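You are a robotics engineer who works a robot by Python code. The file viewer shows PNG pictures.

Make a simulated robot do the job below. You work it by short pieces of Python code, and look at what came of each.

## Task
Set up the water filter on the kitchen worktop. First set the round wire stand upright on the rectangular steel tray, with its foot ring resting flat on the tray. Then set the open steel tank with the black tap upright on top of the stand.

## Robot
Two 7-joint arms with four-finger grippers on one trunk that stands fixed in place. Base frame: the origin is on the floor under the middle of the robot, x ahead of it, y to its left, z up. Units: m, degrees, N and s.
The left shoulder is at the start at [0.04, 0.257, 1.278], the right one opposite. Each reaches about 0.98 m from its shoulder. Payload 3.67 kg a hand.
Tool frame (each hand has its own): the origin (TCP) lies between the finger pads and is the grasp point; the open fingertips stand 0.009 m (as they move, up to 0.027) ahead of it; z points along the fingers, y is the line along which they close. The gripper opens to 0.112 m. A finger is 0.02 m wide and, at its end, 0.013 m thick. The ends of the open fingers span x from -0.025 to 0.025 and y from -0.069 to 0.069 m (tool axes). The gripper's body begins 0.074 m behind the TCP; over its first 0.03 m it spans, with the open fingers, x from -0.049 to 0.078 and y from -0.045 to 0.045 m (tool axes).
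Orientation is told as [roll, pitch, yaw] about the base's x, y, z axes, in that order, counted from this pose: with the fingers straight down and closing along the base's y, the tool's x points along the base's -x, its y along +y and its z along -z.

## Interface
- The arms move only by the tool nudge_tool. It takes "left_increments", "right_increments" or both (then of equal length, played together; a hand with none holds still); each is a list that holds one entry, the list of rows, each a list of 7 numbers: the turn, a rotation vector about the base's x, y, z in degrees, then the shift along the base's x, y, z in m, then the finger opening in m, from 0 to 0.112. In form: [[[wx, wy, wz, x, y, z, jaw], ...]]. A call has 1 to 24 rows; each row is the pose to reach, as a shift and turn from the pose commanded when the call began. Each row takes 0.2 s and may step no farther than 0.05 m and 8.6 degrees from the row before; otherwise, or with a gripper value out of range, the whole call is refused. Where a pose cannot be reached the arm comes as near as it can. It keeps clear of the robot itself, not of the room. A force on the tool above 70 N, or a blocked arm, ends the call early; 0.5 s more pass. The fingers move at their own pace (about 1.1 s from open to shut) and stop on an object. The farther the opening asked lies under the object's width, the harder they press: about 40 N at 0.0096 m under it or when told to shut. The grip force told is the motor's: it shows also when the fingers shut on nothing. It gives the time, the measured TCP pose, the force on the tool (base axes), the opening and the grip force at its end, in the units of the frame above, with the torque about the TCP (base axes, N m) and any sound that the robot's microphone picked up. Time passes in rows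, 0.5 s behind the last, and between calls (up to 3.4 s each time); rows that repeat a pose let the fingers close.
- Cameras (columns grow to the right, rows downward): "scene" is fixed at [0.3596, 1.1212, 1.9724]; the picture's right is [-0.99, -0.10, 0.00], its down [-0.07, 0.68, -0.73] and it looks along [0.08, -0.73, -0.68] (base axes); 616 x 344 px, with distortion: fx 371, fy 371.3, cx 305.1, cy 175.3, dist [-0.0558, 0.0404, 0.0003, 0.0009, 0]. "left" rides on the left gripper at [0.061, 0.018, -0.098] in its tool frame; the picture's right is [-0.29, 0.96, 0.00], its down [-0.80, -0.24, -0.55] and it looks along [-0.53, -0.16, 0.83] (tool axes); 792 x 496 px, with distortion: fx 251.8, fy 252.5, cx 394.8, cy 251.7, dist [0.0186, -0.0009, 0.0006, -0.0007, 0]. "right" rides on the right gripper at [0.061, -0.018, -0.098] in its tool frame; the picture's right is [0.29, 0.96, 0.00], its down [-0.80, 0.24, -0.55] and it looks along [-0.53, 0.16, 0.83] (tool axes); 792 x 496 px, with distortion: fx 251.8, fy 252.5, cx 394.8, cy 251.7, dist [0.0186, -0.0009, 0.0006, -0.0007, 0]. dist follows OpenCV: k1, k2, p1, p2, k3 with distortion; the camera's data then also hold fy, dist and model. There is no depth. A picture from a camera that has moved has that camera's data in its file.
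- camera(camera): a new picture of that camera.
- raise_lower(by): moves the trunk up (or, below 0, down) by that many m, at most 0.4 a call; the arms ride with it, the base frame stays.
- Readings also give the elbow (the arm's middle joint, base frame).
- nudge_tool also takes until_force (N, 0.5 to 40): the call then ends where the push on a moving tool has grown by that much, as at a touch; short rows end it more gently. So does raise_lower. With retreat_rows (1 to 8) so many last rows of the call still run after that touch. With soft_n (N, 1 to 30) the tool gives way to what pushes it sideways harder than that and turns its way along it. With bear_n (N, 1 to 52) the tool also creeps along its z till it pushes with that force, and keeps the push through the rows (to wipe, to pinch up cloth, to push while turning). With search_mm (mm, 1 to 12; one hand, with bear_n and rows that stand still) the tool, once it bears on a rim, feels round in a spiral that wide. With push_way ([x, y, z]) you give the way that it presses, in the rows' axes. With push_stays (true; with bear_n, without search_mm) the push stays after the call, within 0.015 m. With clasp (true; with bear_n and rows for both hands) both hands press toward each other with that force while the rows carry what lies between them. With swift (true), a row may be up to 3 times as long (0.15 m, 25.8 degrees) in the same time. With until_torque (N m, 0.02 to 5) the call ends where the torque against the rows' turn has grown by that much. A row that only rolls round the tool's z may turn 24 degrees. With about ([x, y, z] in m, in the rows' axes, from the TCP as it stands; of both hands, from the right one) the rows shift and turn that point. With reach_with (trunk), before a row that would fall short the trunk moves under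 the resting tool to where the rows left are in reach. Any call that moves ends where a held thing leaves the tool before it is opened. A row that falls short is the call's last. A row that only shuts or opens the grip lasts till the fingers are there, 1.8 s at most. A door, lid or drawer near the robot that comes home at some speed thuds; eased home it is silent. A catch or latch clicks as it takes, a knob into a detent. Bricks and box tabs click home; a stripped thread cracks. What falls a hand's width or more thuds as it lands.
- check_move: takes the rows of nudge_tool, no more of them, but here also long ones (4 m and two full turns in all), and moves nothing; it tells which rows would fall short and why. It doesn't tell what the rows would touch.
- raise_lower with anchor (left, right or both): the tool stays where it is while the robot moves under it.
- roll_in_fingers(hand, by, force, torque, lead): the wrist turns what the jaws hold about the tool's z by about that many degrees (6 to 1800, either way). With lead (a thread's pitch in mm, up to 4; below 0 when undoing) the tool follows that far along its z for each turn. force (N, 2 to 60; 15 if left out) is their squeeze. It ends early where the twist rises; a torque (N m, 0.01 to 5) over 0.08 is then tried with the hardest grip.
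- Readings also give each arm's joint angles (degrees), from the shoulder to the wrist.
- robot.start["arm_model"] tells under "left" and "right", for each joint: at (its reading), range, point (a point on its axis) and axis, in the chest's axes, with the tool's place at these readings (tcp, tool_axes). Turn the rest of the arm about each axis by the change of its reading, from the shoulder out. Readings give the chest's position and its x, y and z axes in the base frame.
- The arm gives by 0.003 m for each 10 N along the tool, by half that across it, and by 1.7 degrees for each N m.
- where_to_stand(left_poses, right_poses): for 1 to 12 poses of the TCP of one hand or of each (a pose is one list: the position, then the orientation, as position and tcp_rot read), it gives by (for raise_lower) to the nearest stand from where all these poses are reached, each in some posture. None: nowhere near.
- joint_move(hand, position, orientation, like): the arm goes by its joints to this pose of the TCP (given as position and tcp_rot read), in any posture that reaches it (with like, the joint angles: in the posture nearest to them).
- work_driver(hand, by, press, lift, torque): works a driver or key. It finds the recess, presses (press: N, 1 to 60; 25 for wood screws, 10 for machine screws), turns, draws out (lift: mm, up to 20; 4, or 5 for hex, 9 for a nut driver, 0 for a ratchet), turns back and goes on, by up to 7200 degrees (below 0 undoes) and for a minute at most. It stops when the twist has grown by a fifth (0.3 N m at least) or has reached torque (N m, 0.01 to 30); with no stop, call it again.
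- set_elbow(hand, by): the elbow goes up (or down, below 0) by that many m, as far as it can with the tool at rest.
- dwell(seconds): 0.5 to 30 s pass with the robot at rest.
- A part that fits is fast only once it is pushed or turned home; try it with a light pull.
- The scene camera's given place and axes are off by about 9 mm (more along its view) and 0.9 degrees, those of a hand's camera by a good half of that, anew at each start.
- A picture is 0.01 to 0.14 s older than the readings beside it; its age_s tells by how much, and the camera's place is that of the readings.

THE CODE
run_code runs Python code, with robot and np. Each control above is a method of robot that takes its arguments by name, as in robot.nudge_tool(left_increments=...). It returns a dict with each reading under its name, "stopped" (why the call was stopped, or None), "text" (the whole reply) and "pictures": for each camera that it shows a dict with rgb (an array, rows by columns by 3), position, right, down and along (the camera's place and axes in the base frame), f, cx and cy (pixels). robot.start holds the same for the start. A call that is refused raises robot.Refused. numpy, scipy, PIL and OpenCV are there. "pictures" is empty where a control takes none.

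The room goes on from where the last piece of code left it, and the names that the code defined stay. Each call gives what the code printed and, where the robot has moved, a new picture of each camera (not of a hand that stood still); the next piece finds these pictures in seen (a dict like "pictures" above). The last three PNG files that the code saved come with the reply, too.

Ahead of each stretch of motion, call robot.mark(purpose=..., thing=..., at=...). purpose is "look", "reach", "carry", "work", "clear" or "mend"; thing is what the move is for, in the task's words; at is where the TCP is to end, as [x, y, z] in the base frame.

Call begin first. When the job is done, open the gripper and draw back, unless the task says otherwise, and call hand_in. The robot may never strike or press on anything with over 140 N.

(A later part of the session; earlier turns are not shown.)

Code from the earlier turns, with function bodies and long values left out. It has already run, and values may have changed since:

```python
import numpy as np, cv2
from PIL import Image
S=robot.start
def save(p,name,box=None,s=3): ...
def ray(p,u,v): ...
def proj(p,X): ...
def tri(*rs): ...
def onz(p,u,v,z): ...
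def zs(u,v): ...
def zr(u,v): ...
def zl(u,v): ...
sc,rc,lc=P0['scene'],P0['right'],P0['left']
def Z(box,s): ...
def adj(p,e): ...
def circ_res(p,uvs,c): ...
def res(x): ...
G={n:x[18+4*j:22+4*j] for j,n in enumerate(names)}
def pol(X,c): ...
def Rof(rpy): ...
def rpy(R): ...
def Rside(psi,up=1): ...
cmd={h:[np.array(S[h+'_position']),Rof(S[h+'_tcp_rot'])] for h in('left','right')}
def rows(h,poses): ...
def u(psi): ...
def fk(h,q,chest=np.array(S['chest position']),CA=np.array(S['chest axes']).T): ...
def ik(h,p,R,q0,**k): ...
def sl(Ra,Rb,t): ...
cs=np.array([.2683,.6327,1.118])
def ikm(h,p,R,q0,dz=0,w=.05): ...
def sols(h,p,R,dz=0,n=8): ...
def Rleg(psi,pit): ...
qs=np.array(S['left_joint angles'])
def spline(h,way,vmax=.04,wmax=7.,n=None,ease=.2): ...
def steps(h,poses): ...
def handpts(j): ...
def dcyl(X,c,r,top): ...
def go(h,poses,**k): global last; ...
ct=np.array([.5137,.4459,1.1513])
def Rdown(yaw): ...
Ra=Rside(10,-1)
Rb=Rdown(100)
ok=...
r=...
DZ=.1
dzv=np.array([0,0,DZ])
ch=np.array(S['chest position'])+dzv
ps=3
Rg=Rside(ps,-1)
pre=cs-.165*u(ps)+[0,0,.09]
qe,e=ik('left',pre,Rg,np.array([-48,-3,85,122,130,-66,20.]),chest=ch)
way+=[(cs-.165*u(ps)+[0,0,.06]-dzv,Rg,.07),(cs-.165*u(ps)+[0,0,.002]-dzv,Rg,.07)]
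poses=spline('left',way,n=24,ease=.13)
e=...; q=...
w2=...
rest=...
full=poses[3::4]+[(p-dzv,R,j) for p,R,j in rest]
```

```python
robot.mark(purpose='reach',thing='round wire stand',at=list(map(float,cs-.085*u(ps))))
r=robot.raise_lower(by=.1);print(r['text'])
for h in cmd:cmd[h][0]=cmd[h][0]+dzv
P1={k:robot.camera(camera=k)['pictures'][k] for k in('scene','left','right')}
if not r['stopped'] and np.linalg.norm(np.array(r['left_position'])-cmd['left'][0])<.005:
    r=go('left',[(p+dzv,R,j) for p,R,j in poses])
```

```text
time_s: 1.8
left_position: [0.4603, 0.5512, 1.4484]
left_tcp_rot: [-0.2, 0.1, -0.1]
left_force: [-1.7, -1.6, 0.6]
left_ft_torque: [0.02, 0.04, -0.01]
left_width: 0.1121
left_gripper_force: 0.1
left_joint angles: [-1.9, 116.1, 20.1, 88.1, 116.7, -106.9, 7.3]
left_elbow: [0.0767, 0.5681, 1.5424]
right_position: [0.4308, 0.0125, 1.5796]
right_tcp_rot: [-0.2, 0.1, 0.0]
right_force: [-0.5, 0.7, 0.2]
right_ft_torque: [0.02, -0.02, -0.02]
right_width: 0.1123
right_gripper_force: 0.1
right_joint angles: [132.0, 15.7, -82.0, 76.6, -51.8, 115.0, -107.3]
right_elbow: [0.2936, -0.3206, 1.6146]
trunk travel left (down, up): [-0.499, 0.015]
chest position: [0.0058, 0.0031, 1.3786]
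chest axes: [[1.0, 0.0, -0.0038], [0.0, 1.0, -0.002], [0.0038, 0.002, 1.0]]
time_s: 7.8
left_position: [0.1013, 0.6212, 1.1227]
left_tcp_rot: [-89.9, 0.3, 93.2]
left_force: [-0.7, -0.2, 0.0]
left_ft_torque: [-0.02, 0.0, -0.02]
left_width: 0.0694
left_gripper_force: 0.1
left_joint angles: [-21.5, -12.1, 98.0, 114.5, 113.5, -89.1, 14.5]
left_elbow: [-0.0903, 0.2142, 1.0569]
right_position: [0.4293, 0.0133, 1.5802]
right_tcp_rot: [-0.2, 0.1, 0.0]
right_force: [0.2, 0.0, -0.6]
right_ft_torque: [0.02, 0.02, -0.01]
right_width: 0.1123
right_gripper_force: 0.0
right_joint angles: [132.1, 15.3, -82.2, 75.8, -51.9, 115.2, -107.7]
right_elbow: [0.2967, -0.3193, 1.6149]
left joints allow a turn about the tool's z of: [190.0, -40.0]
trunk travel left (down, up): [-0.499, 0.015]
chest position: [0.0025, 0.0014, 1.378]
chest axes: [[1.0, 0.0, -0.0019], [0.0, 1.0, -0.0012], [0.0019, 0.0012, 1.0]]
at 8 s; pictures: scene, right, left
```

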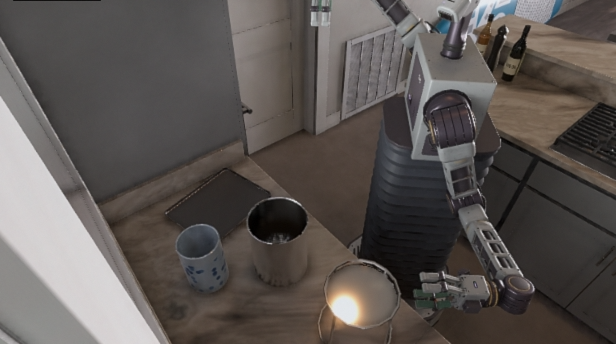

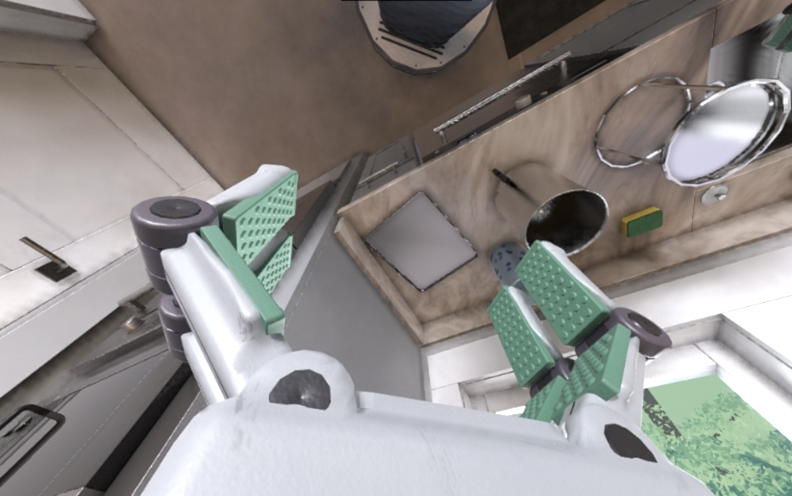

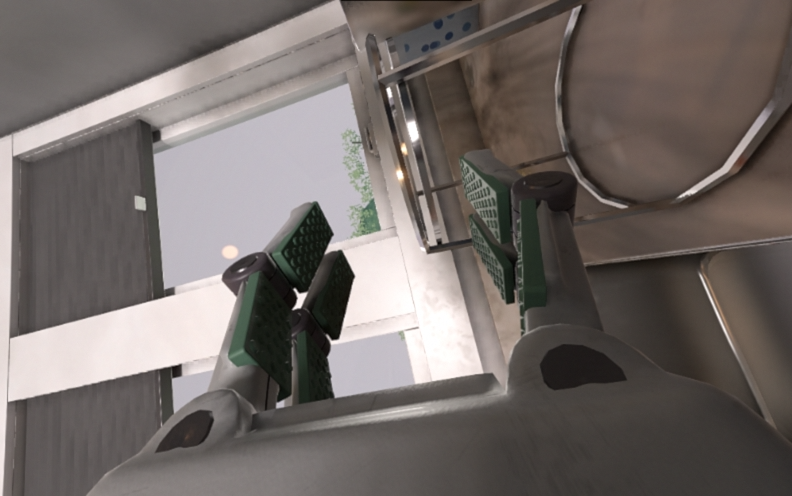

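```python
P2={k:robot.camera(camera=k)['pictures'][k] for k in('scene','left','right')}
print({a:b for a,b in P2['left'].items() if a!='rgb'})
def virt(p,target,f=900,size=(1400,900),level=False,gain=1):
    a=np.array(target,float)-p['position']
    if level:a[2]=0
    a/=np.linalg.norm(a);rt=np.cross(a,[0,0,1]);rt/=np.linalg.norm(rt);dn=np.cross(a,rt)
    U,V=np.meshgrid(np.arange(size[0]),np.arange(size[1]))
    D=((U-size[0]/2)/f)[...,None]*rt+((V-size[1]/2)/f)[...,None]*dn+a
    c=D@np.array([p['right'],p['down'],p['along']]).T;X=c[...,0]/c[...,2];Y=c[...,1]/c[...,2];k1,k2,p1,p2,_=p['dist'];r2=X*X+Y*Y;g=1+k1*r2+k2*r2*r2
    mx=(X*g+2*p1*X*Y+p2*(r2+2*X*X))*p['f']+p['cx'];my=(Y*g+p1*(r2+2*Y*Y)+2*p2*X*Y)*p['fy']+p['cy']
    im=cv2.remap(np.ascontiguousarray(p['rgb']),mx.astype('f'),my.astype('f'),cv2.INTER_CUBIC)
    im=np.clip(im*float(gain),0,255).astype('uint8')
    return dict(rgb=im,position=p['position'],right=rt,down=dn,along=a,f=f,fy=f,cx=size[0]/2,cy=size[1]/2,dist=np.zeros(5))
def circ(c,n=60):t=np.linspace(0,2*np.pi,n,endpoint=False);return np.c_[c[0]+c[3]*np.cos(t),c[1]+c[3]*np.sin(t),np.full_like(t,c[2])]
def draw(v,X,col=(255,0,0)):
    for a in proj(v,X):
        if np.abs(a).max()<5000:cv2.circle(v['rgb'],(int(round(a[0])),int(round(a[1]))),2,col,-1)
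v=virt(P2['left'],cs,f=1400,size=(1400,700),level=True,gain=1.3);Image.fromarray(v['rgb']).save('a.png')
draw(v,circ(G['top']));Image.fromarray(v['rgb']).save('b.png')
save(P2['right'],'c.png',(580,60,792,210),7)
```

```text
{'position': array([0.0073, 0.556 , 1.1037]), 'right': array([-0.0167,  0.2836, -0.9588]), 'down': array([-0.5971,  0.7663,  0.237 ]), 'along': array([0.802 , 0.5765, 0.1565]), 'f': 251.8, 'cx': 394.8, 'cy': 251.7, 'fy': 252.5, 'dist': array([ 0.0186, -0.0009,  0.0006, -0.0007,  0.    ]), 'model': 'radial', 'age_s': 0.037}
at 8 s; pictures: a.png, b.png, c.png
```

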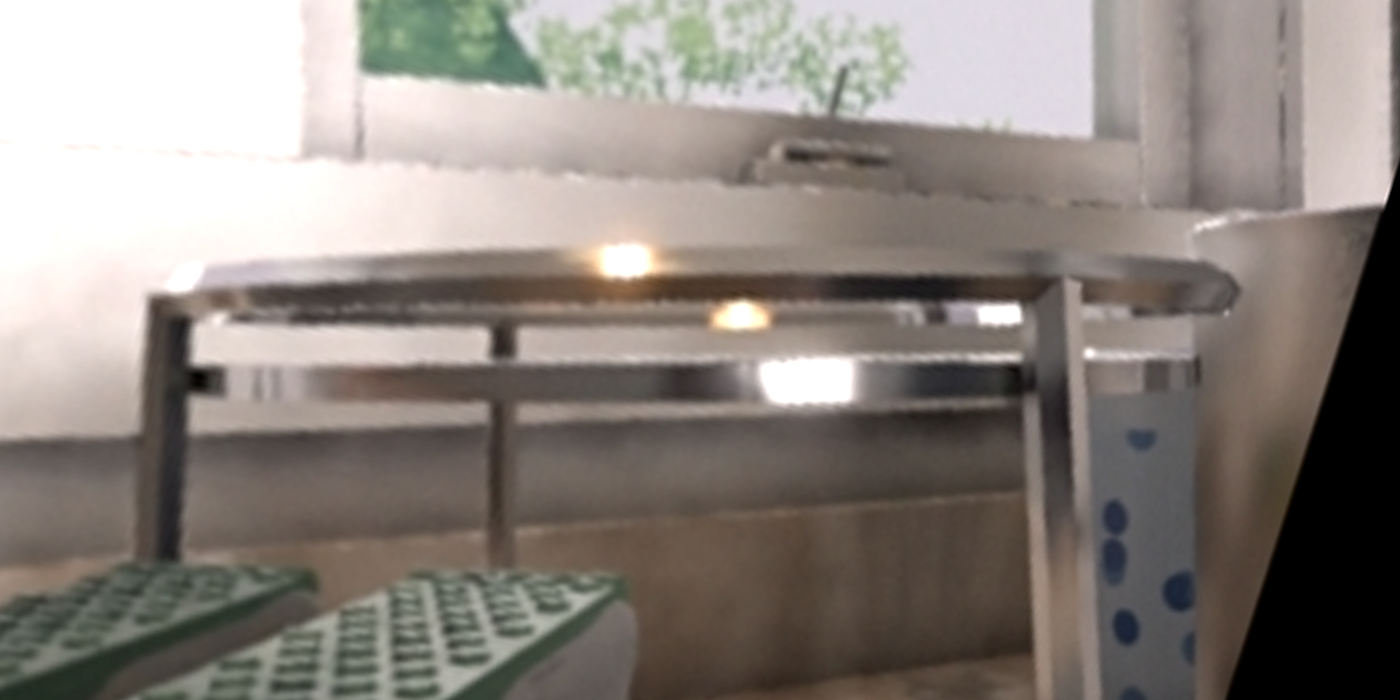

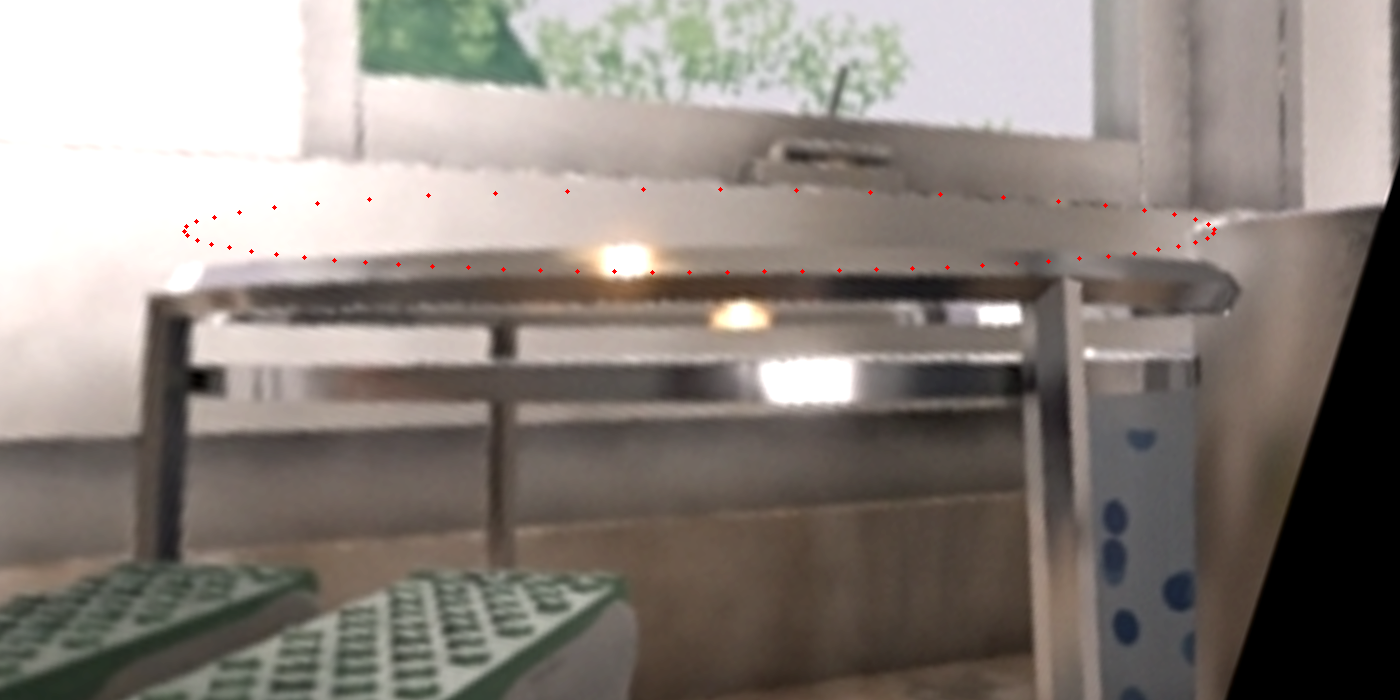

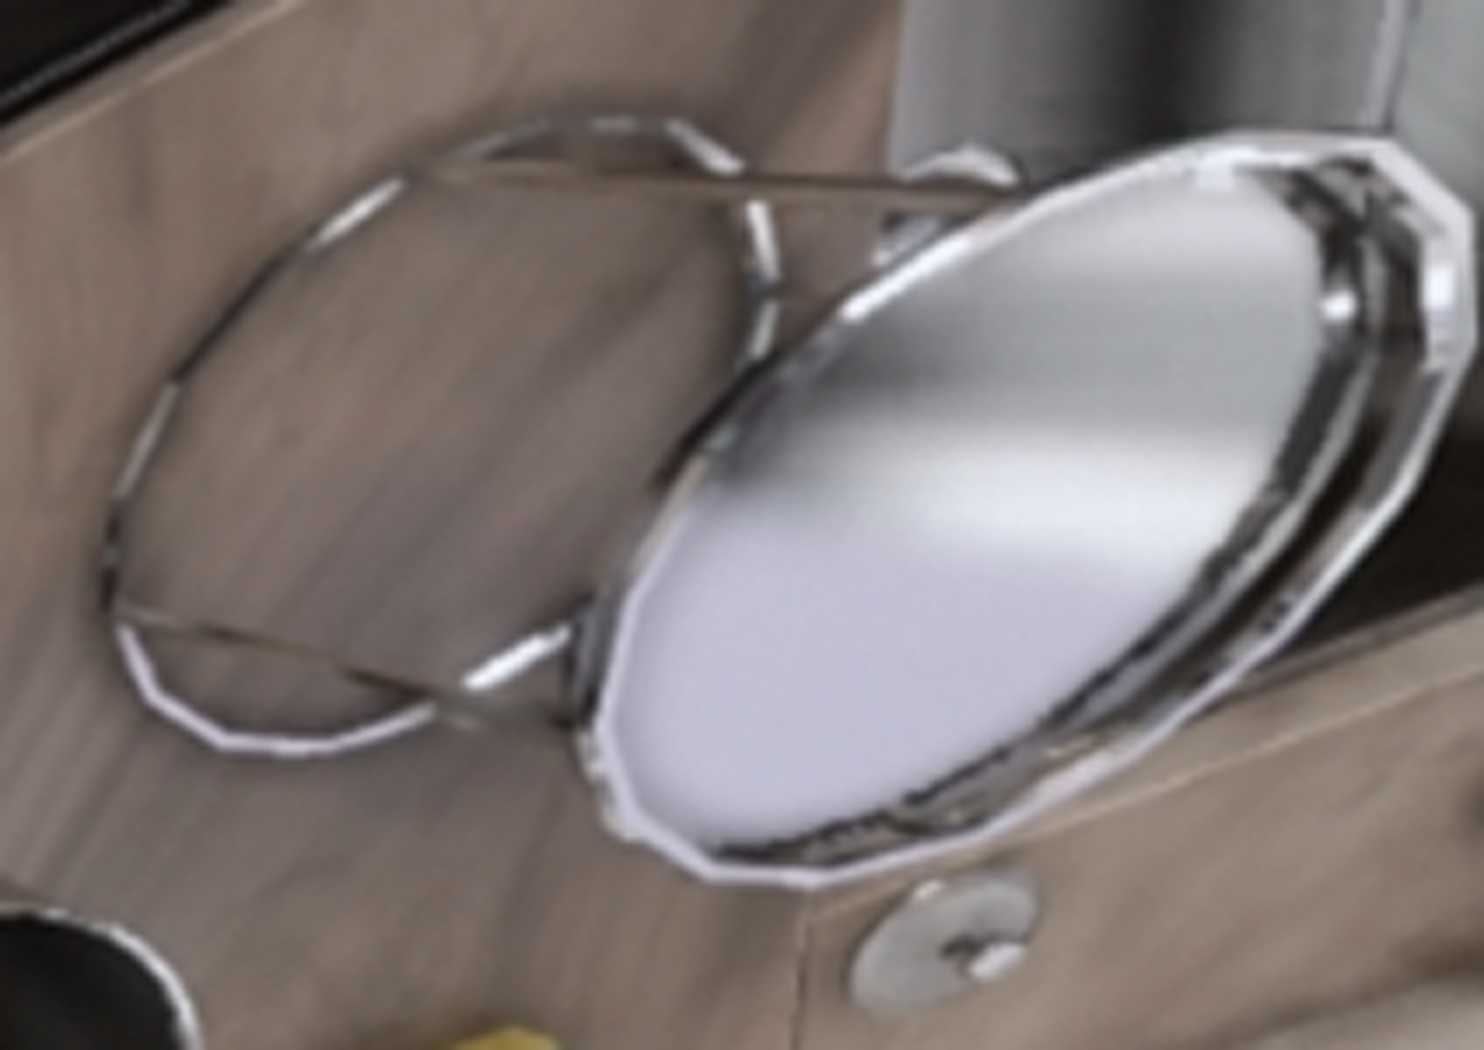

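```python
def crop(p,box,s,g=1):
    im=cv2.resize(np.ascontiguousarray(p['rgb'][box[1]:box[3],box[0]:box[2]]),None,fx=s,fy=s,interpolation=cv2.INTER_CUBIC);return np.clip(im*float(g),0,255).astype('uint8')
Image.fromarray(np.hstack([crop(lc,(190,215,330,390),6),crop(lc,(505,135,645,310),6)])).save('a.png')
Image.fromarray(np.hstack([crop(P2['left'],(245,185,385,360),6,2.2),crop(P2['left'],(425,140,565,315),6,2.2)])).save('b.png')
Image.fromarray(np.hstack([crop(rc,(190,155,330,330),6),crop(rc,(480,230,620,405),6)])).save('c.png')
```

```text
at 8 s; pictures: a.png, b.png, c.png
```

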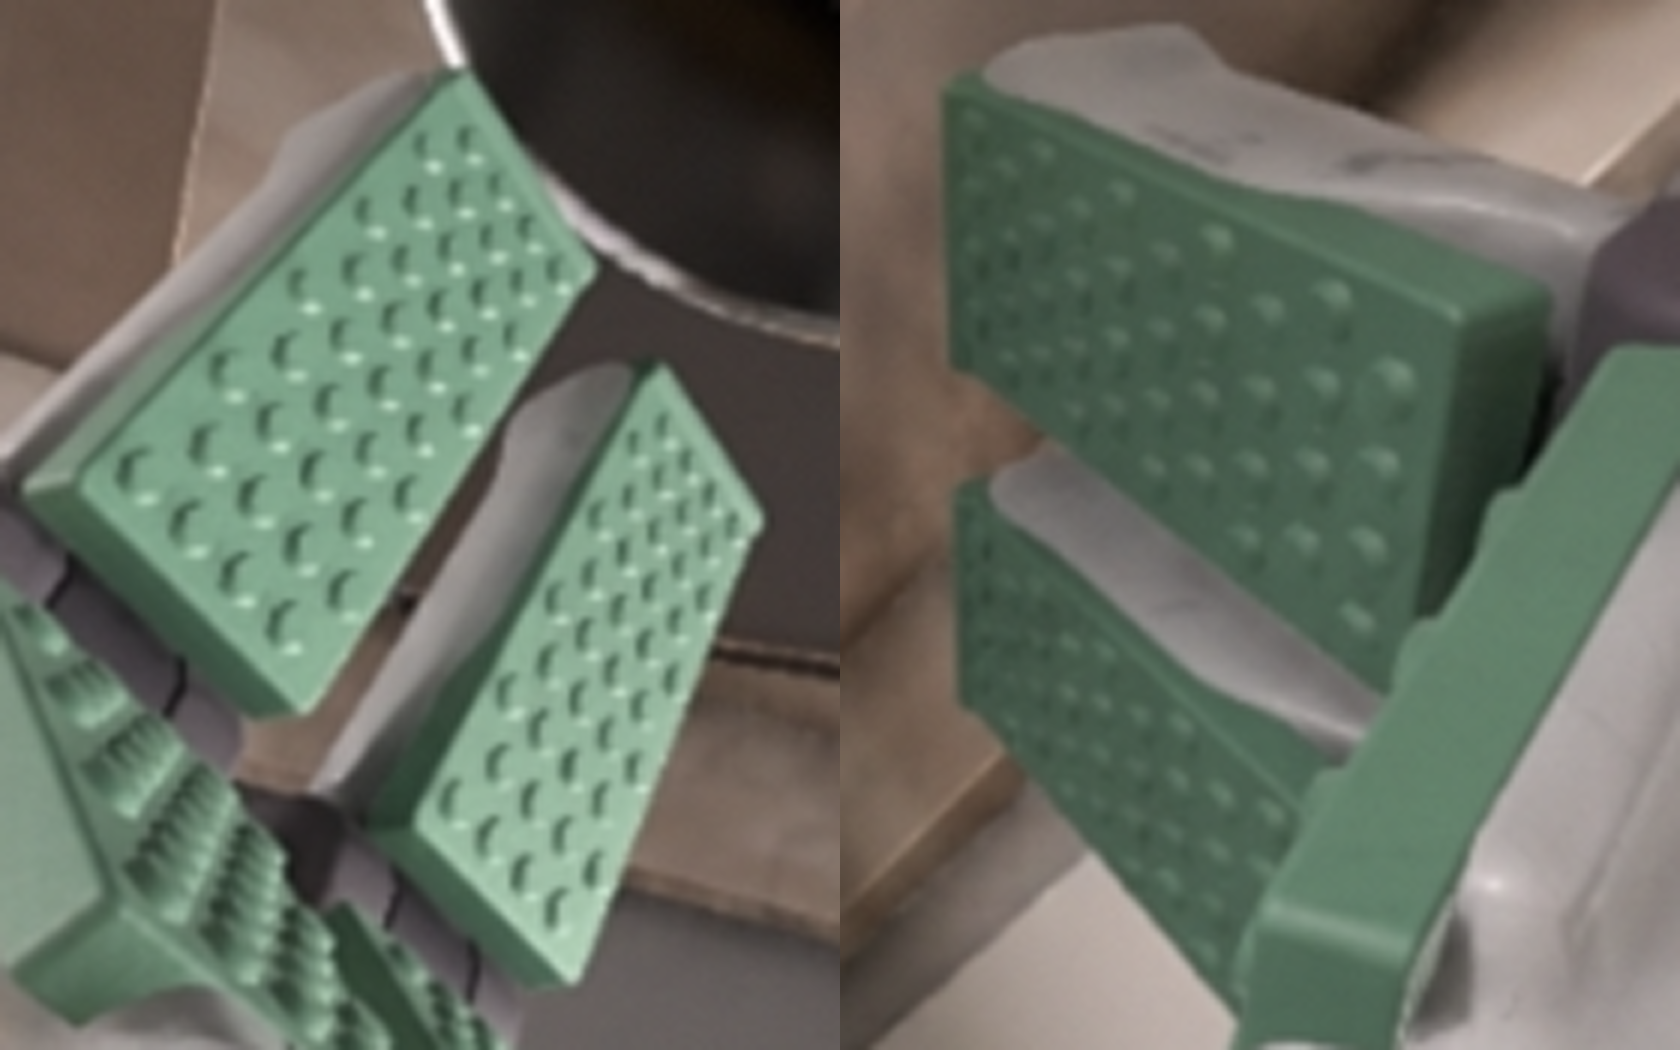

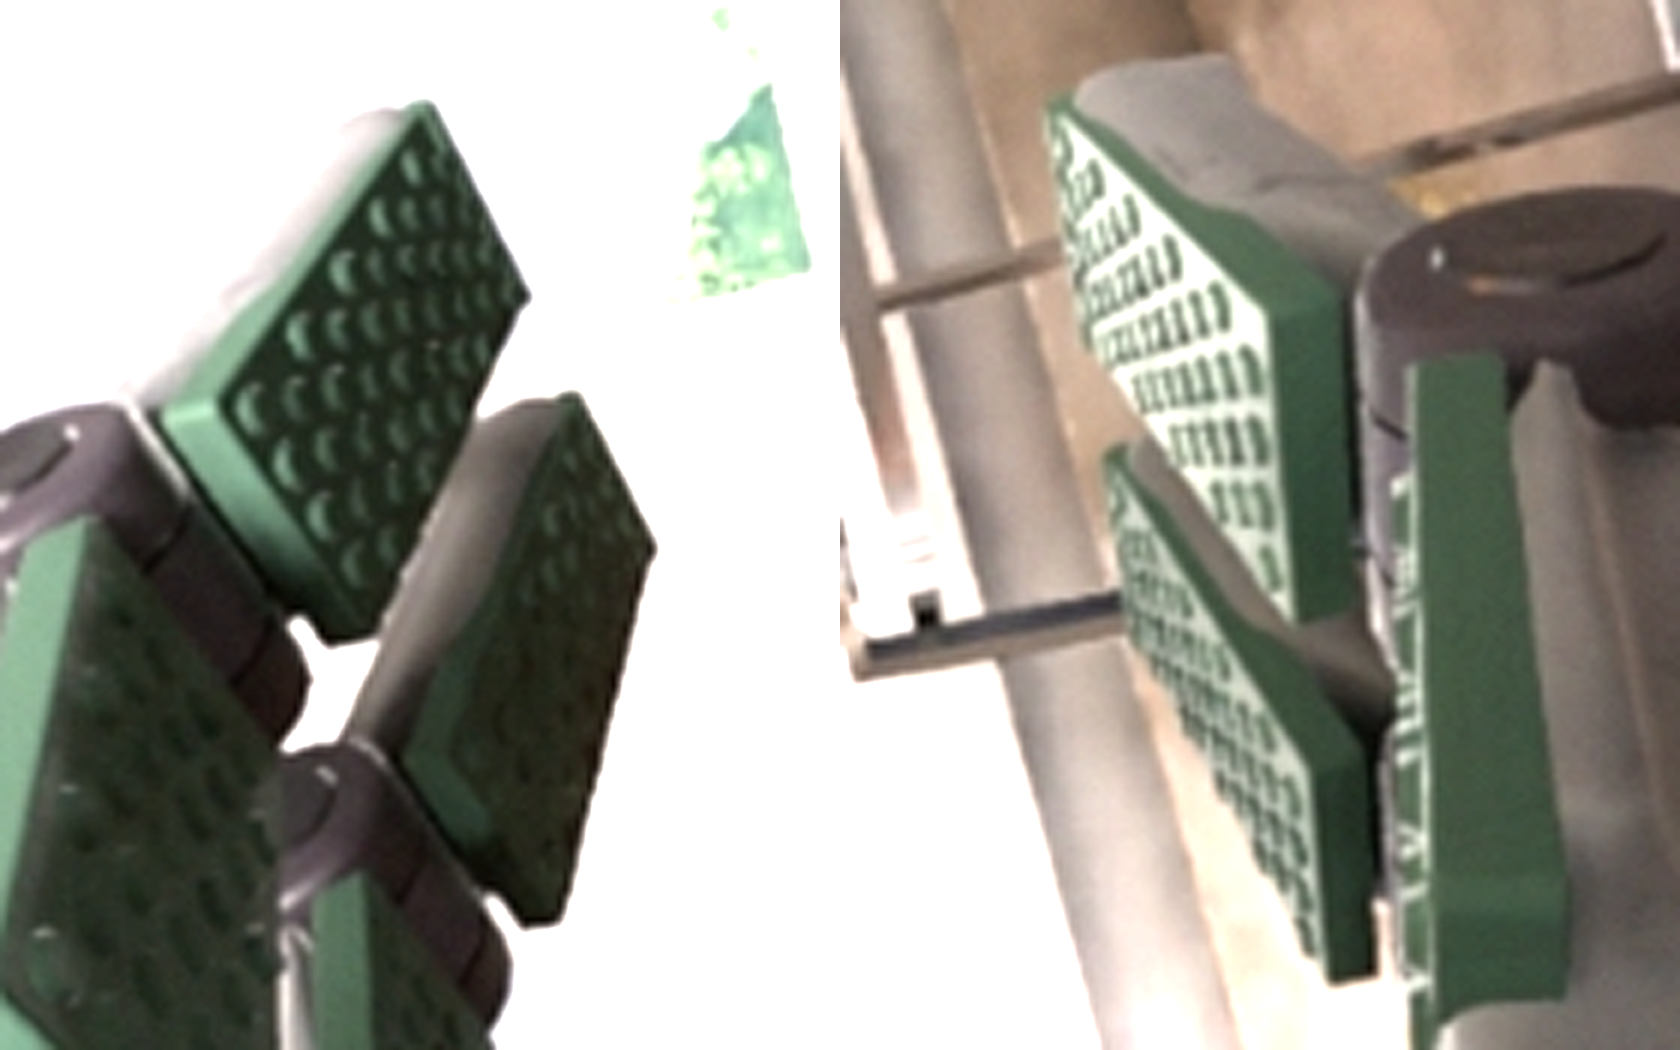

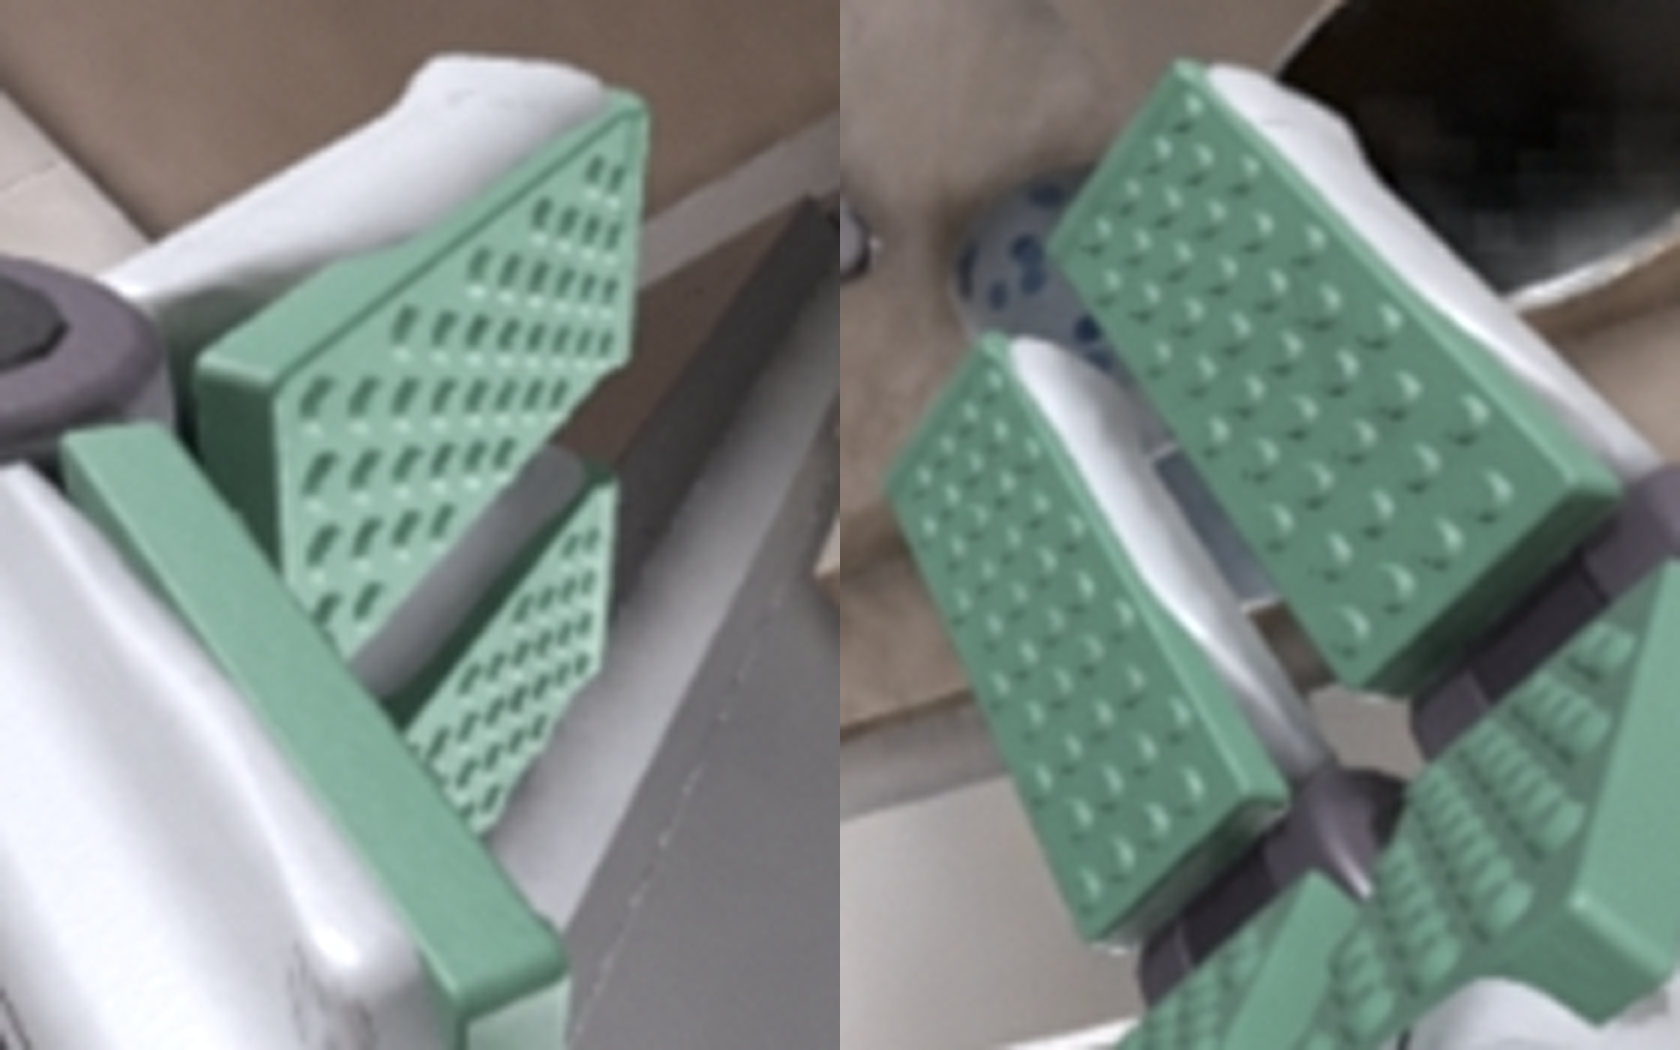

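```python
Image.fromarray(crop(P2['left'],(352,0,792,280),4,1.4)).save('a.png')
Image.fromarray(crop(P1['left'],(250,0,560,310),5,1.2)).save('b.png')
Image.fromarray(np.vstack([crop(P2['right'],(350,180,520,300),7,1.1),crop(P2['scene'],(150,160,320,250),7,1.8)])).save('c.png')
```

```text
at 8 s; pictures: a.png, b.png, c.png
```

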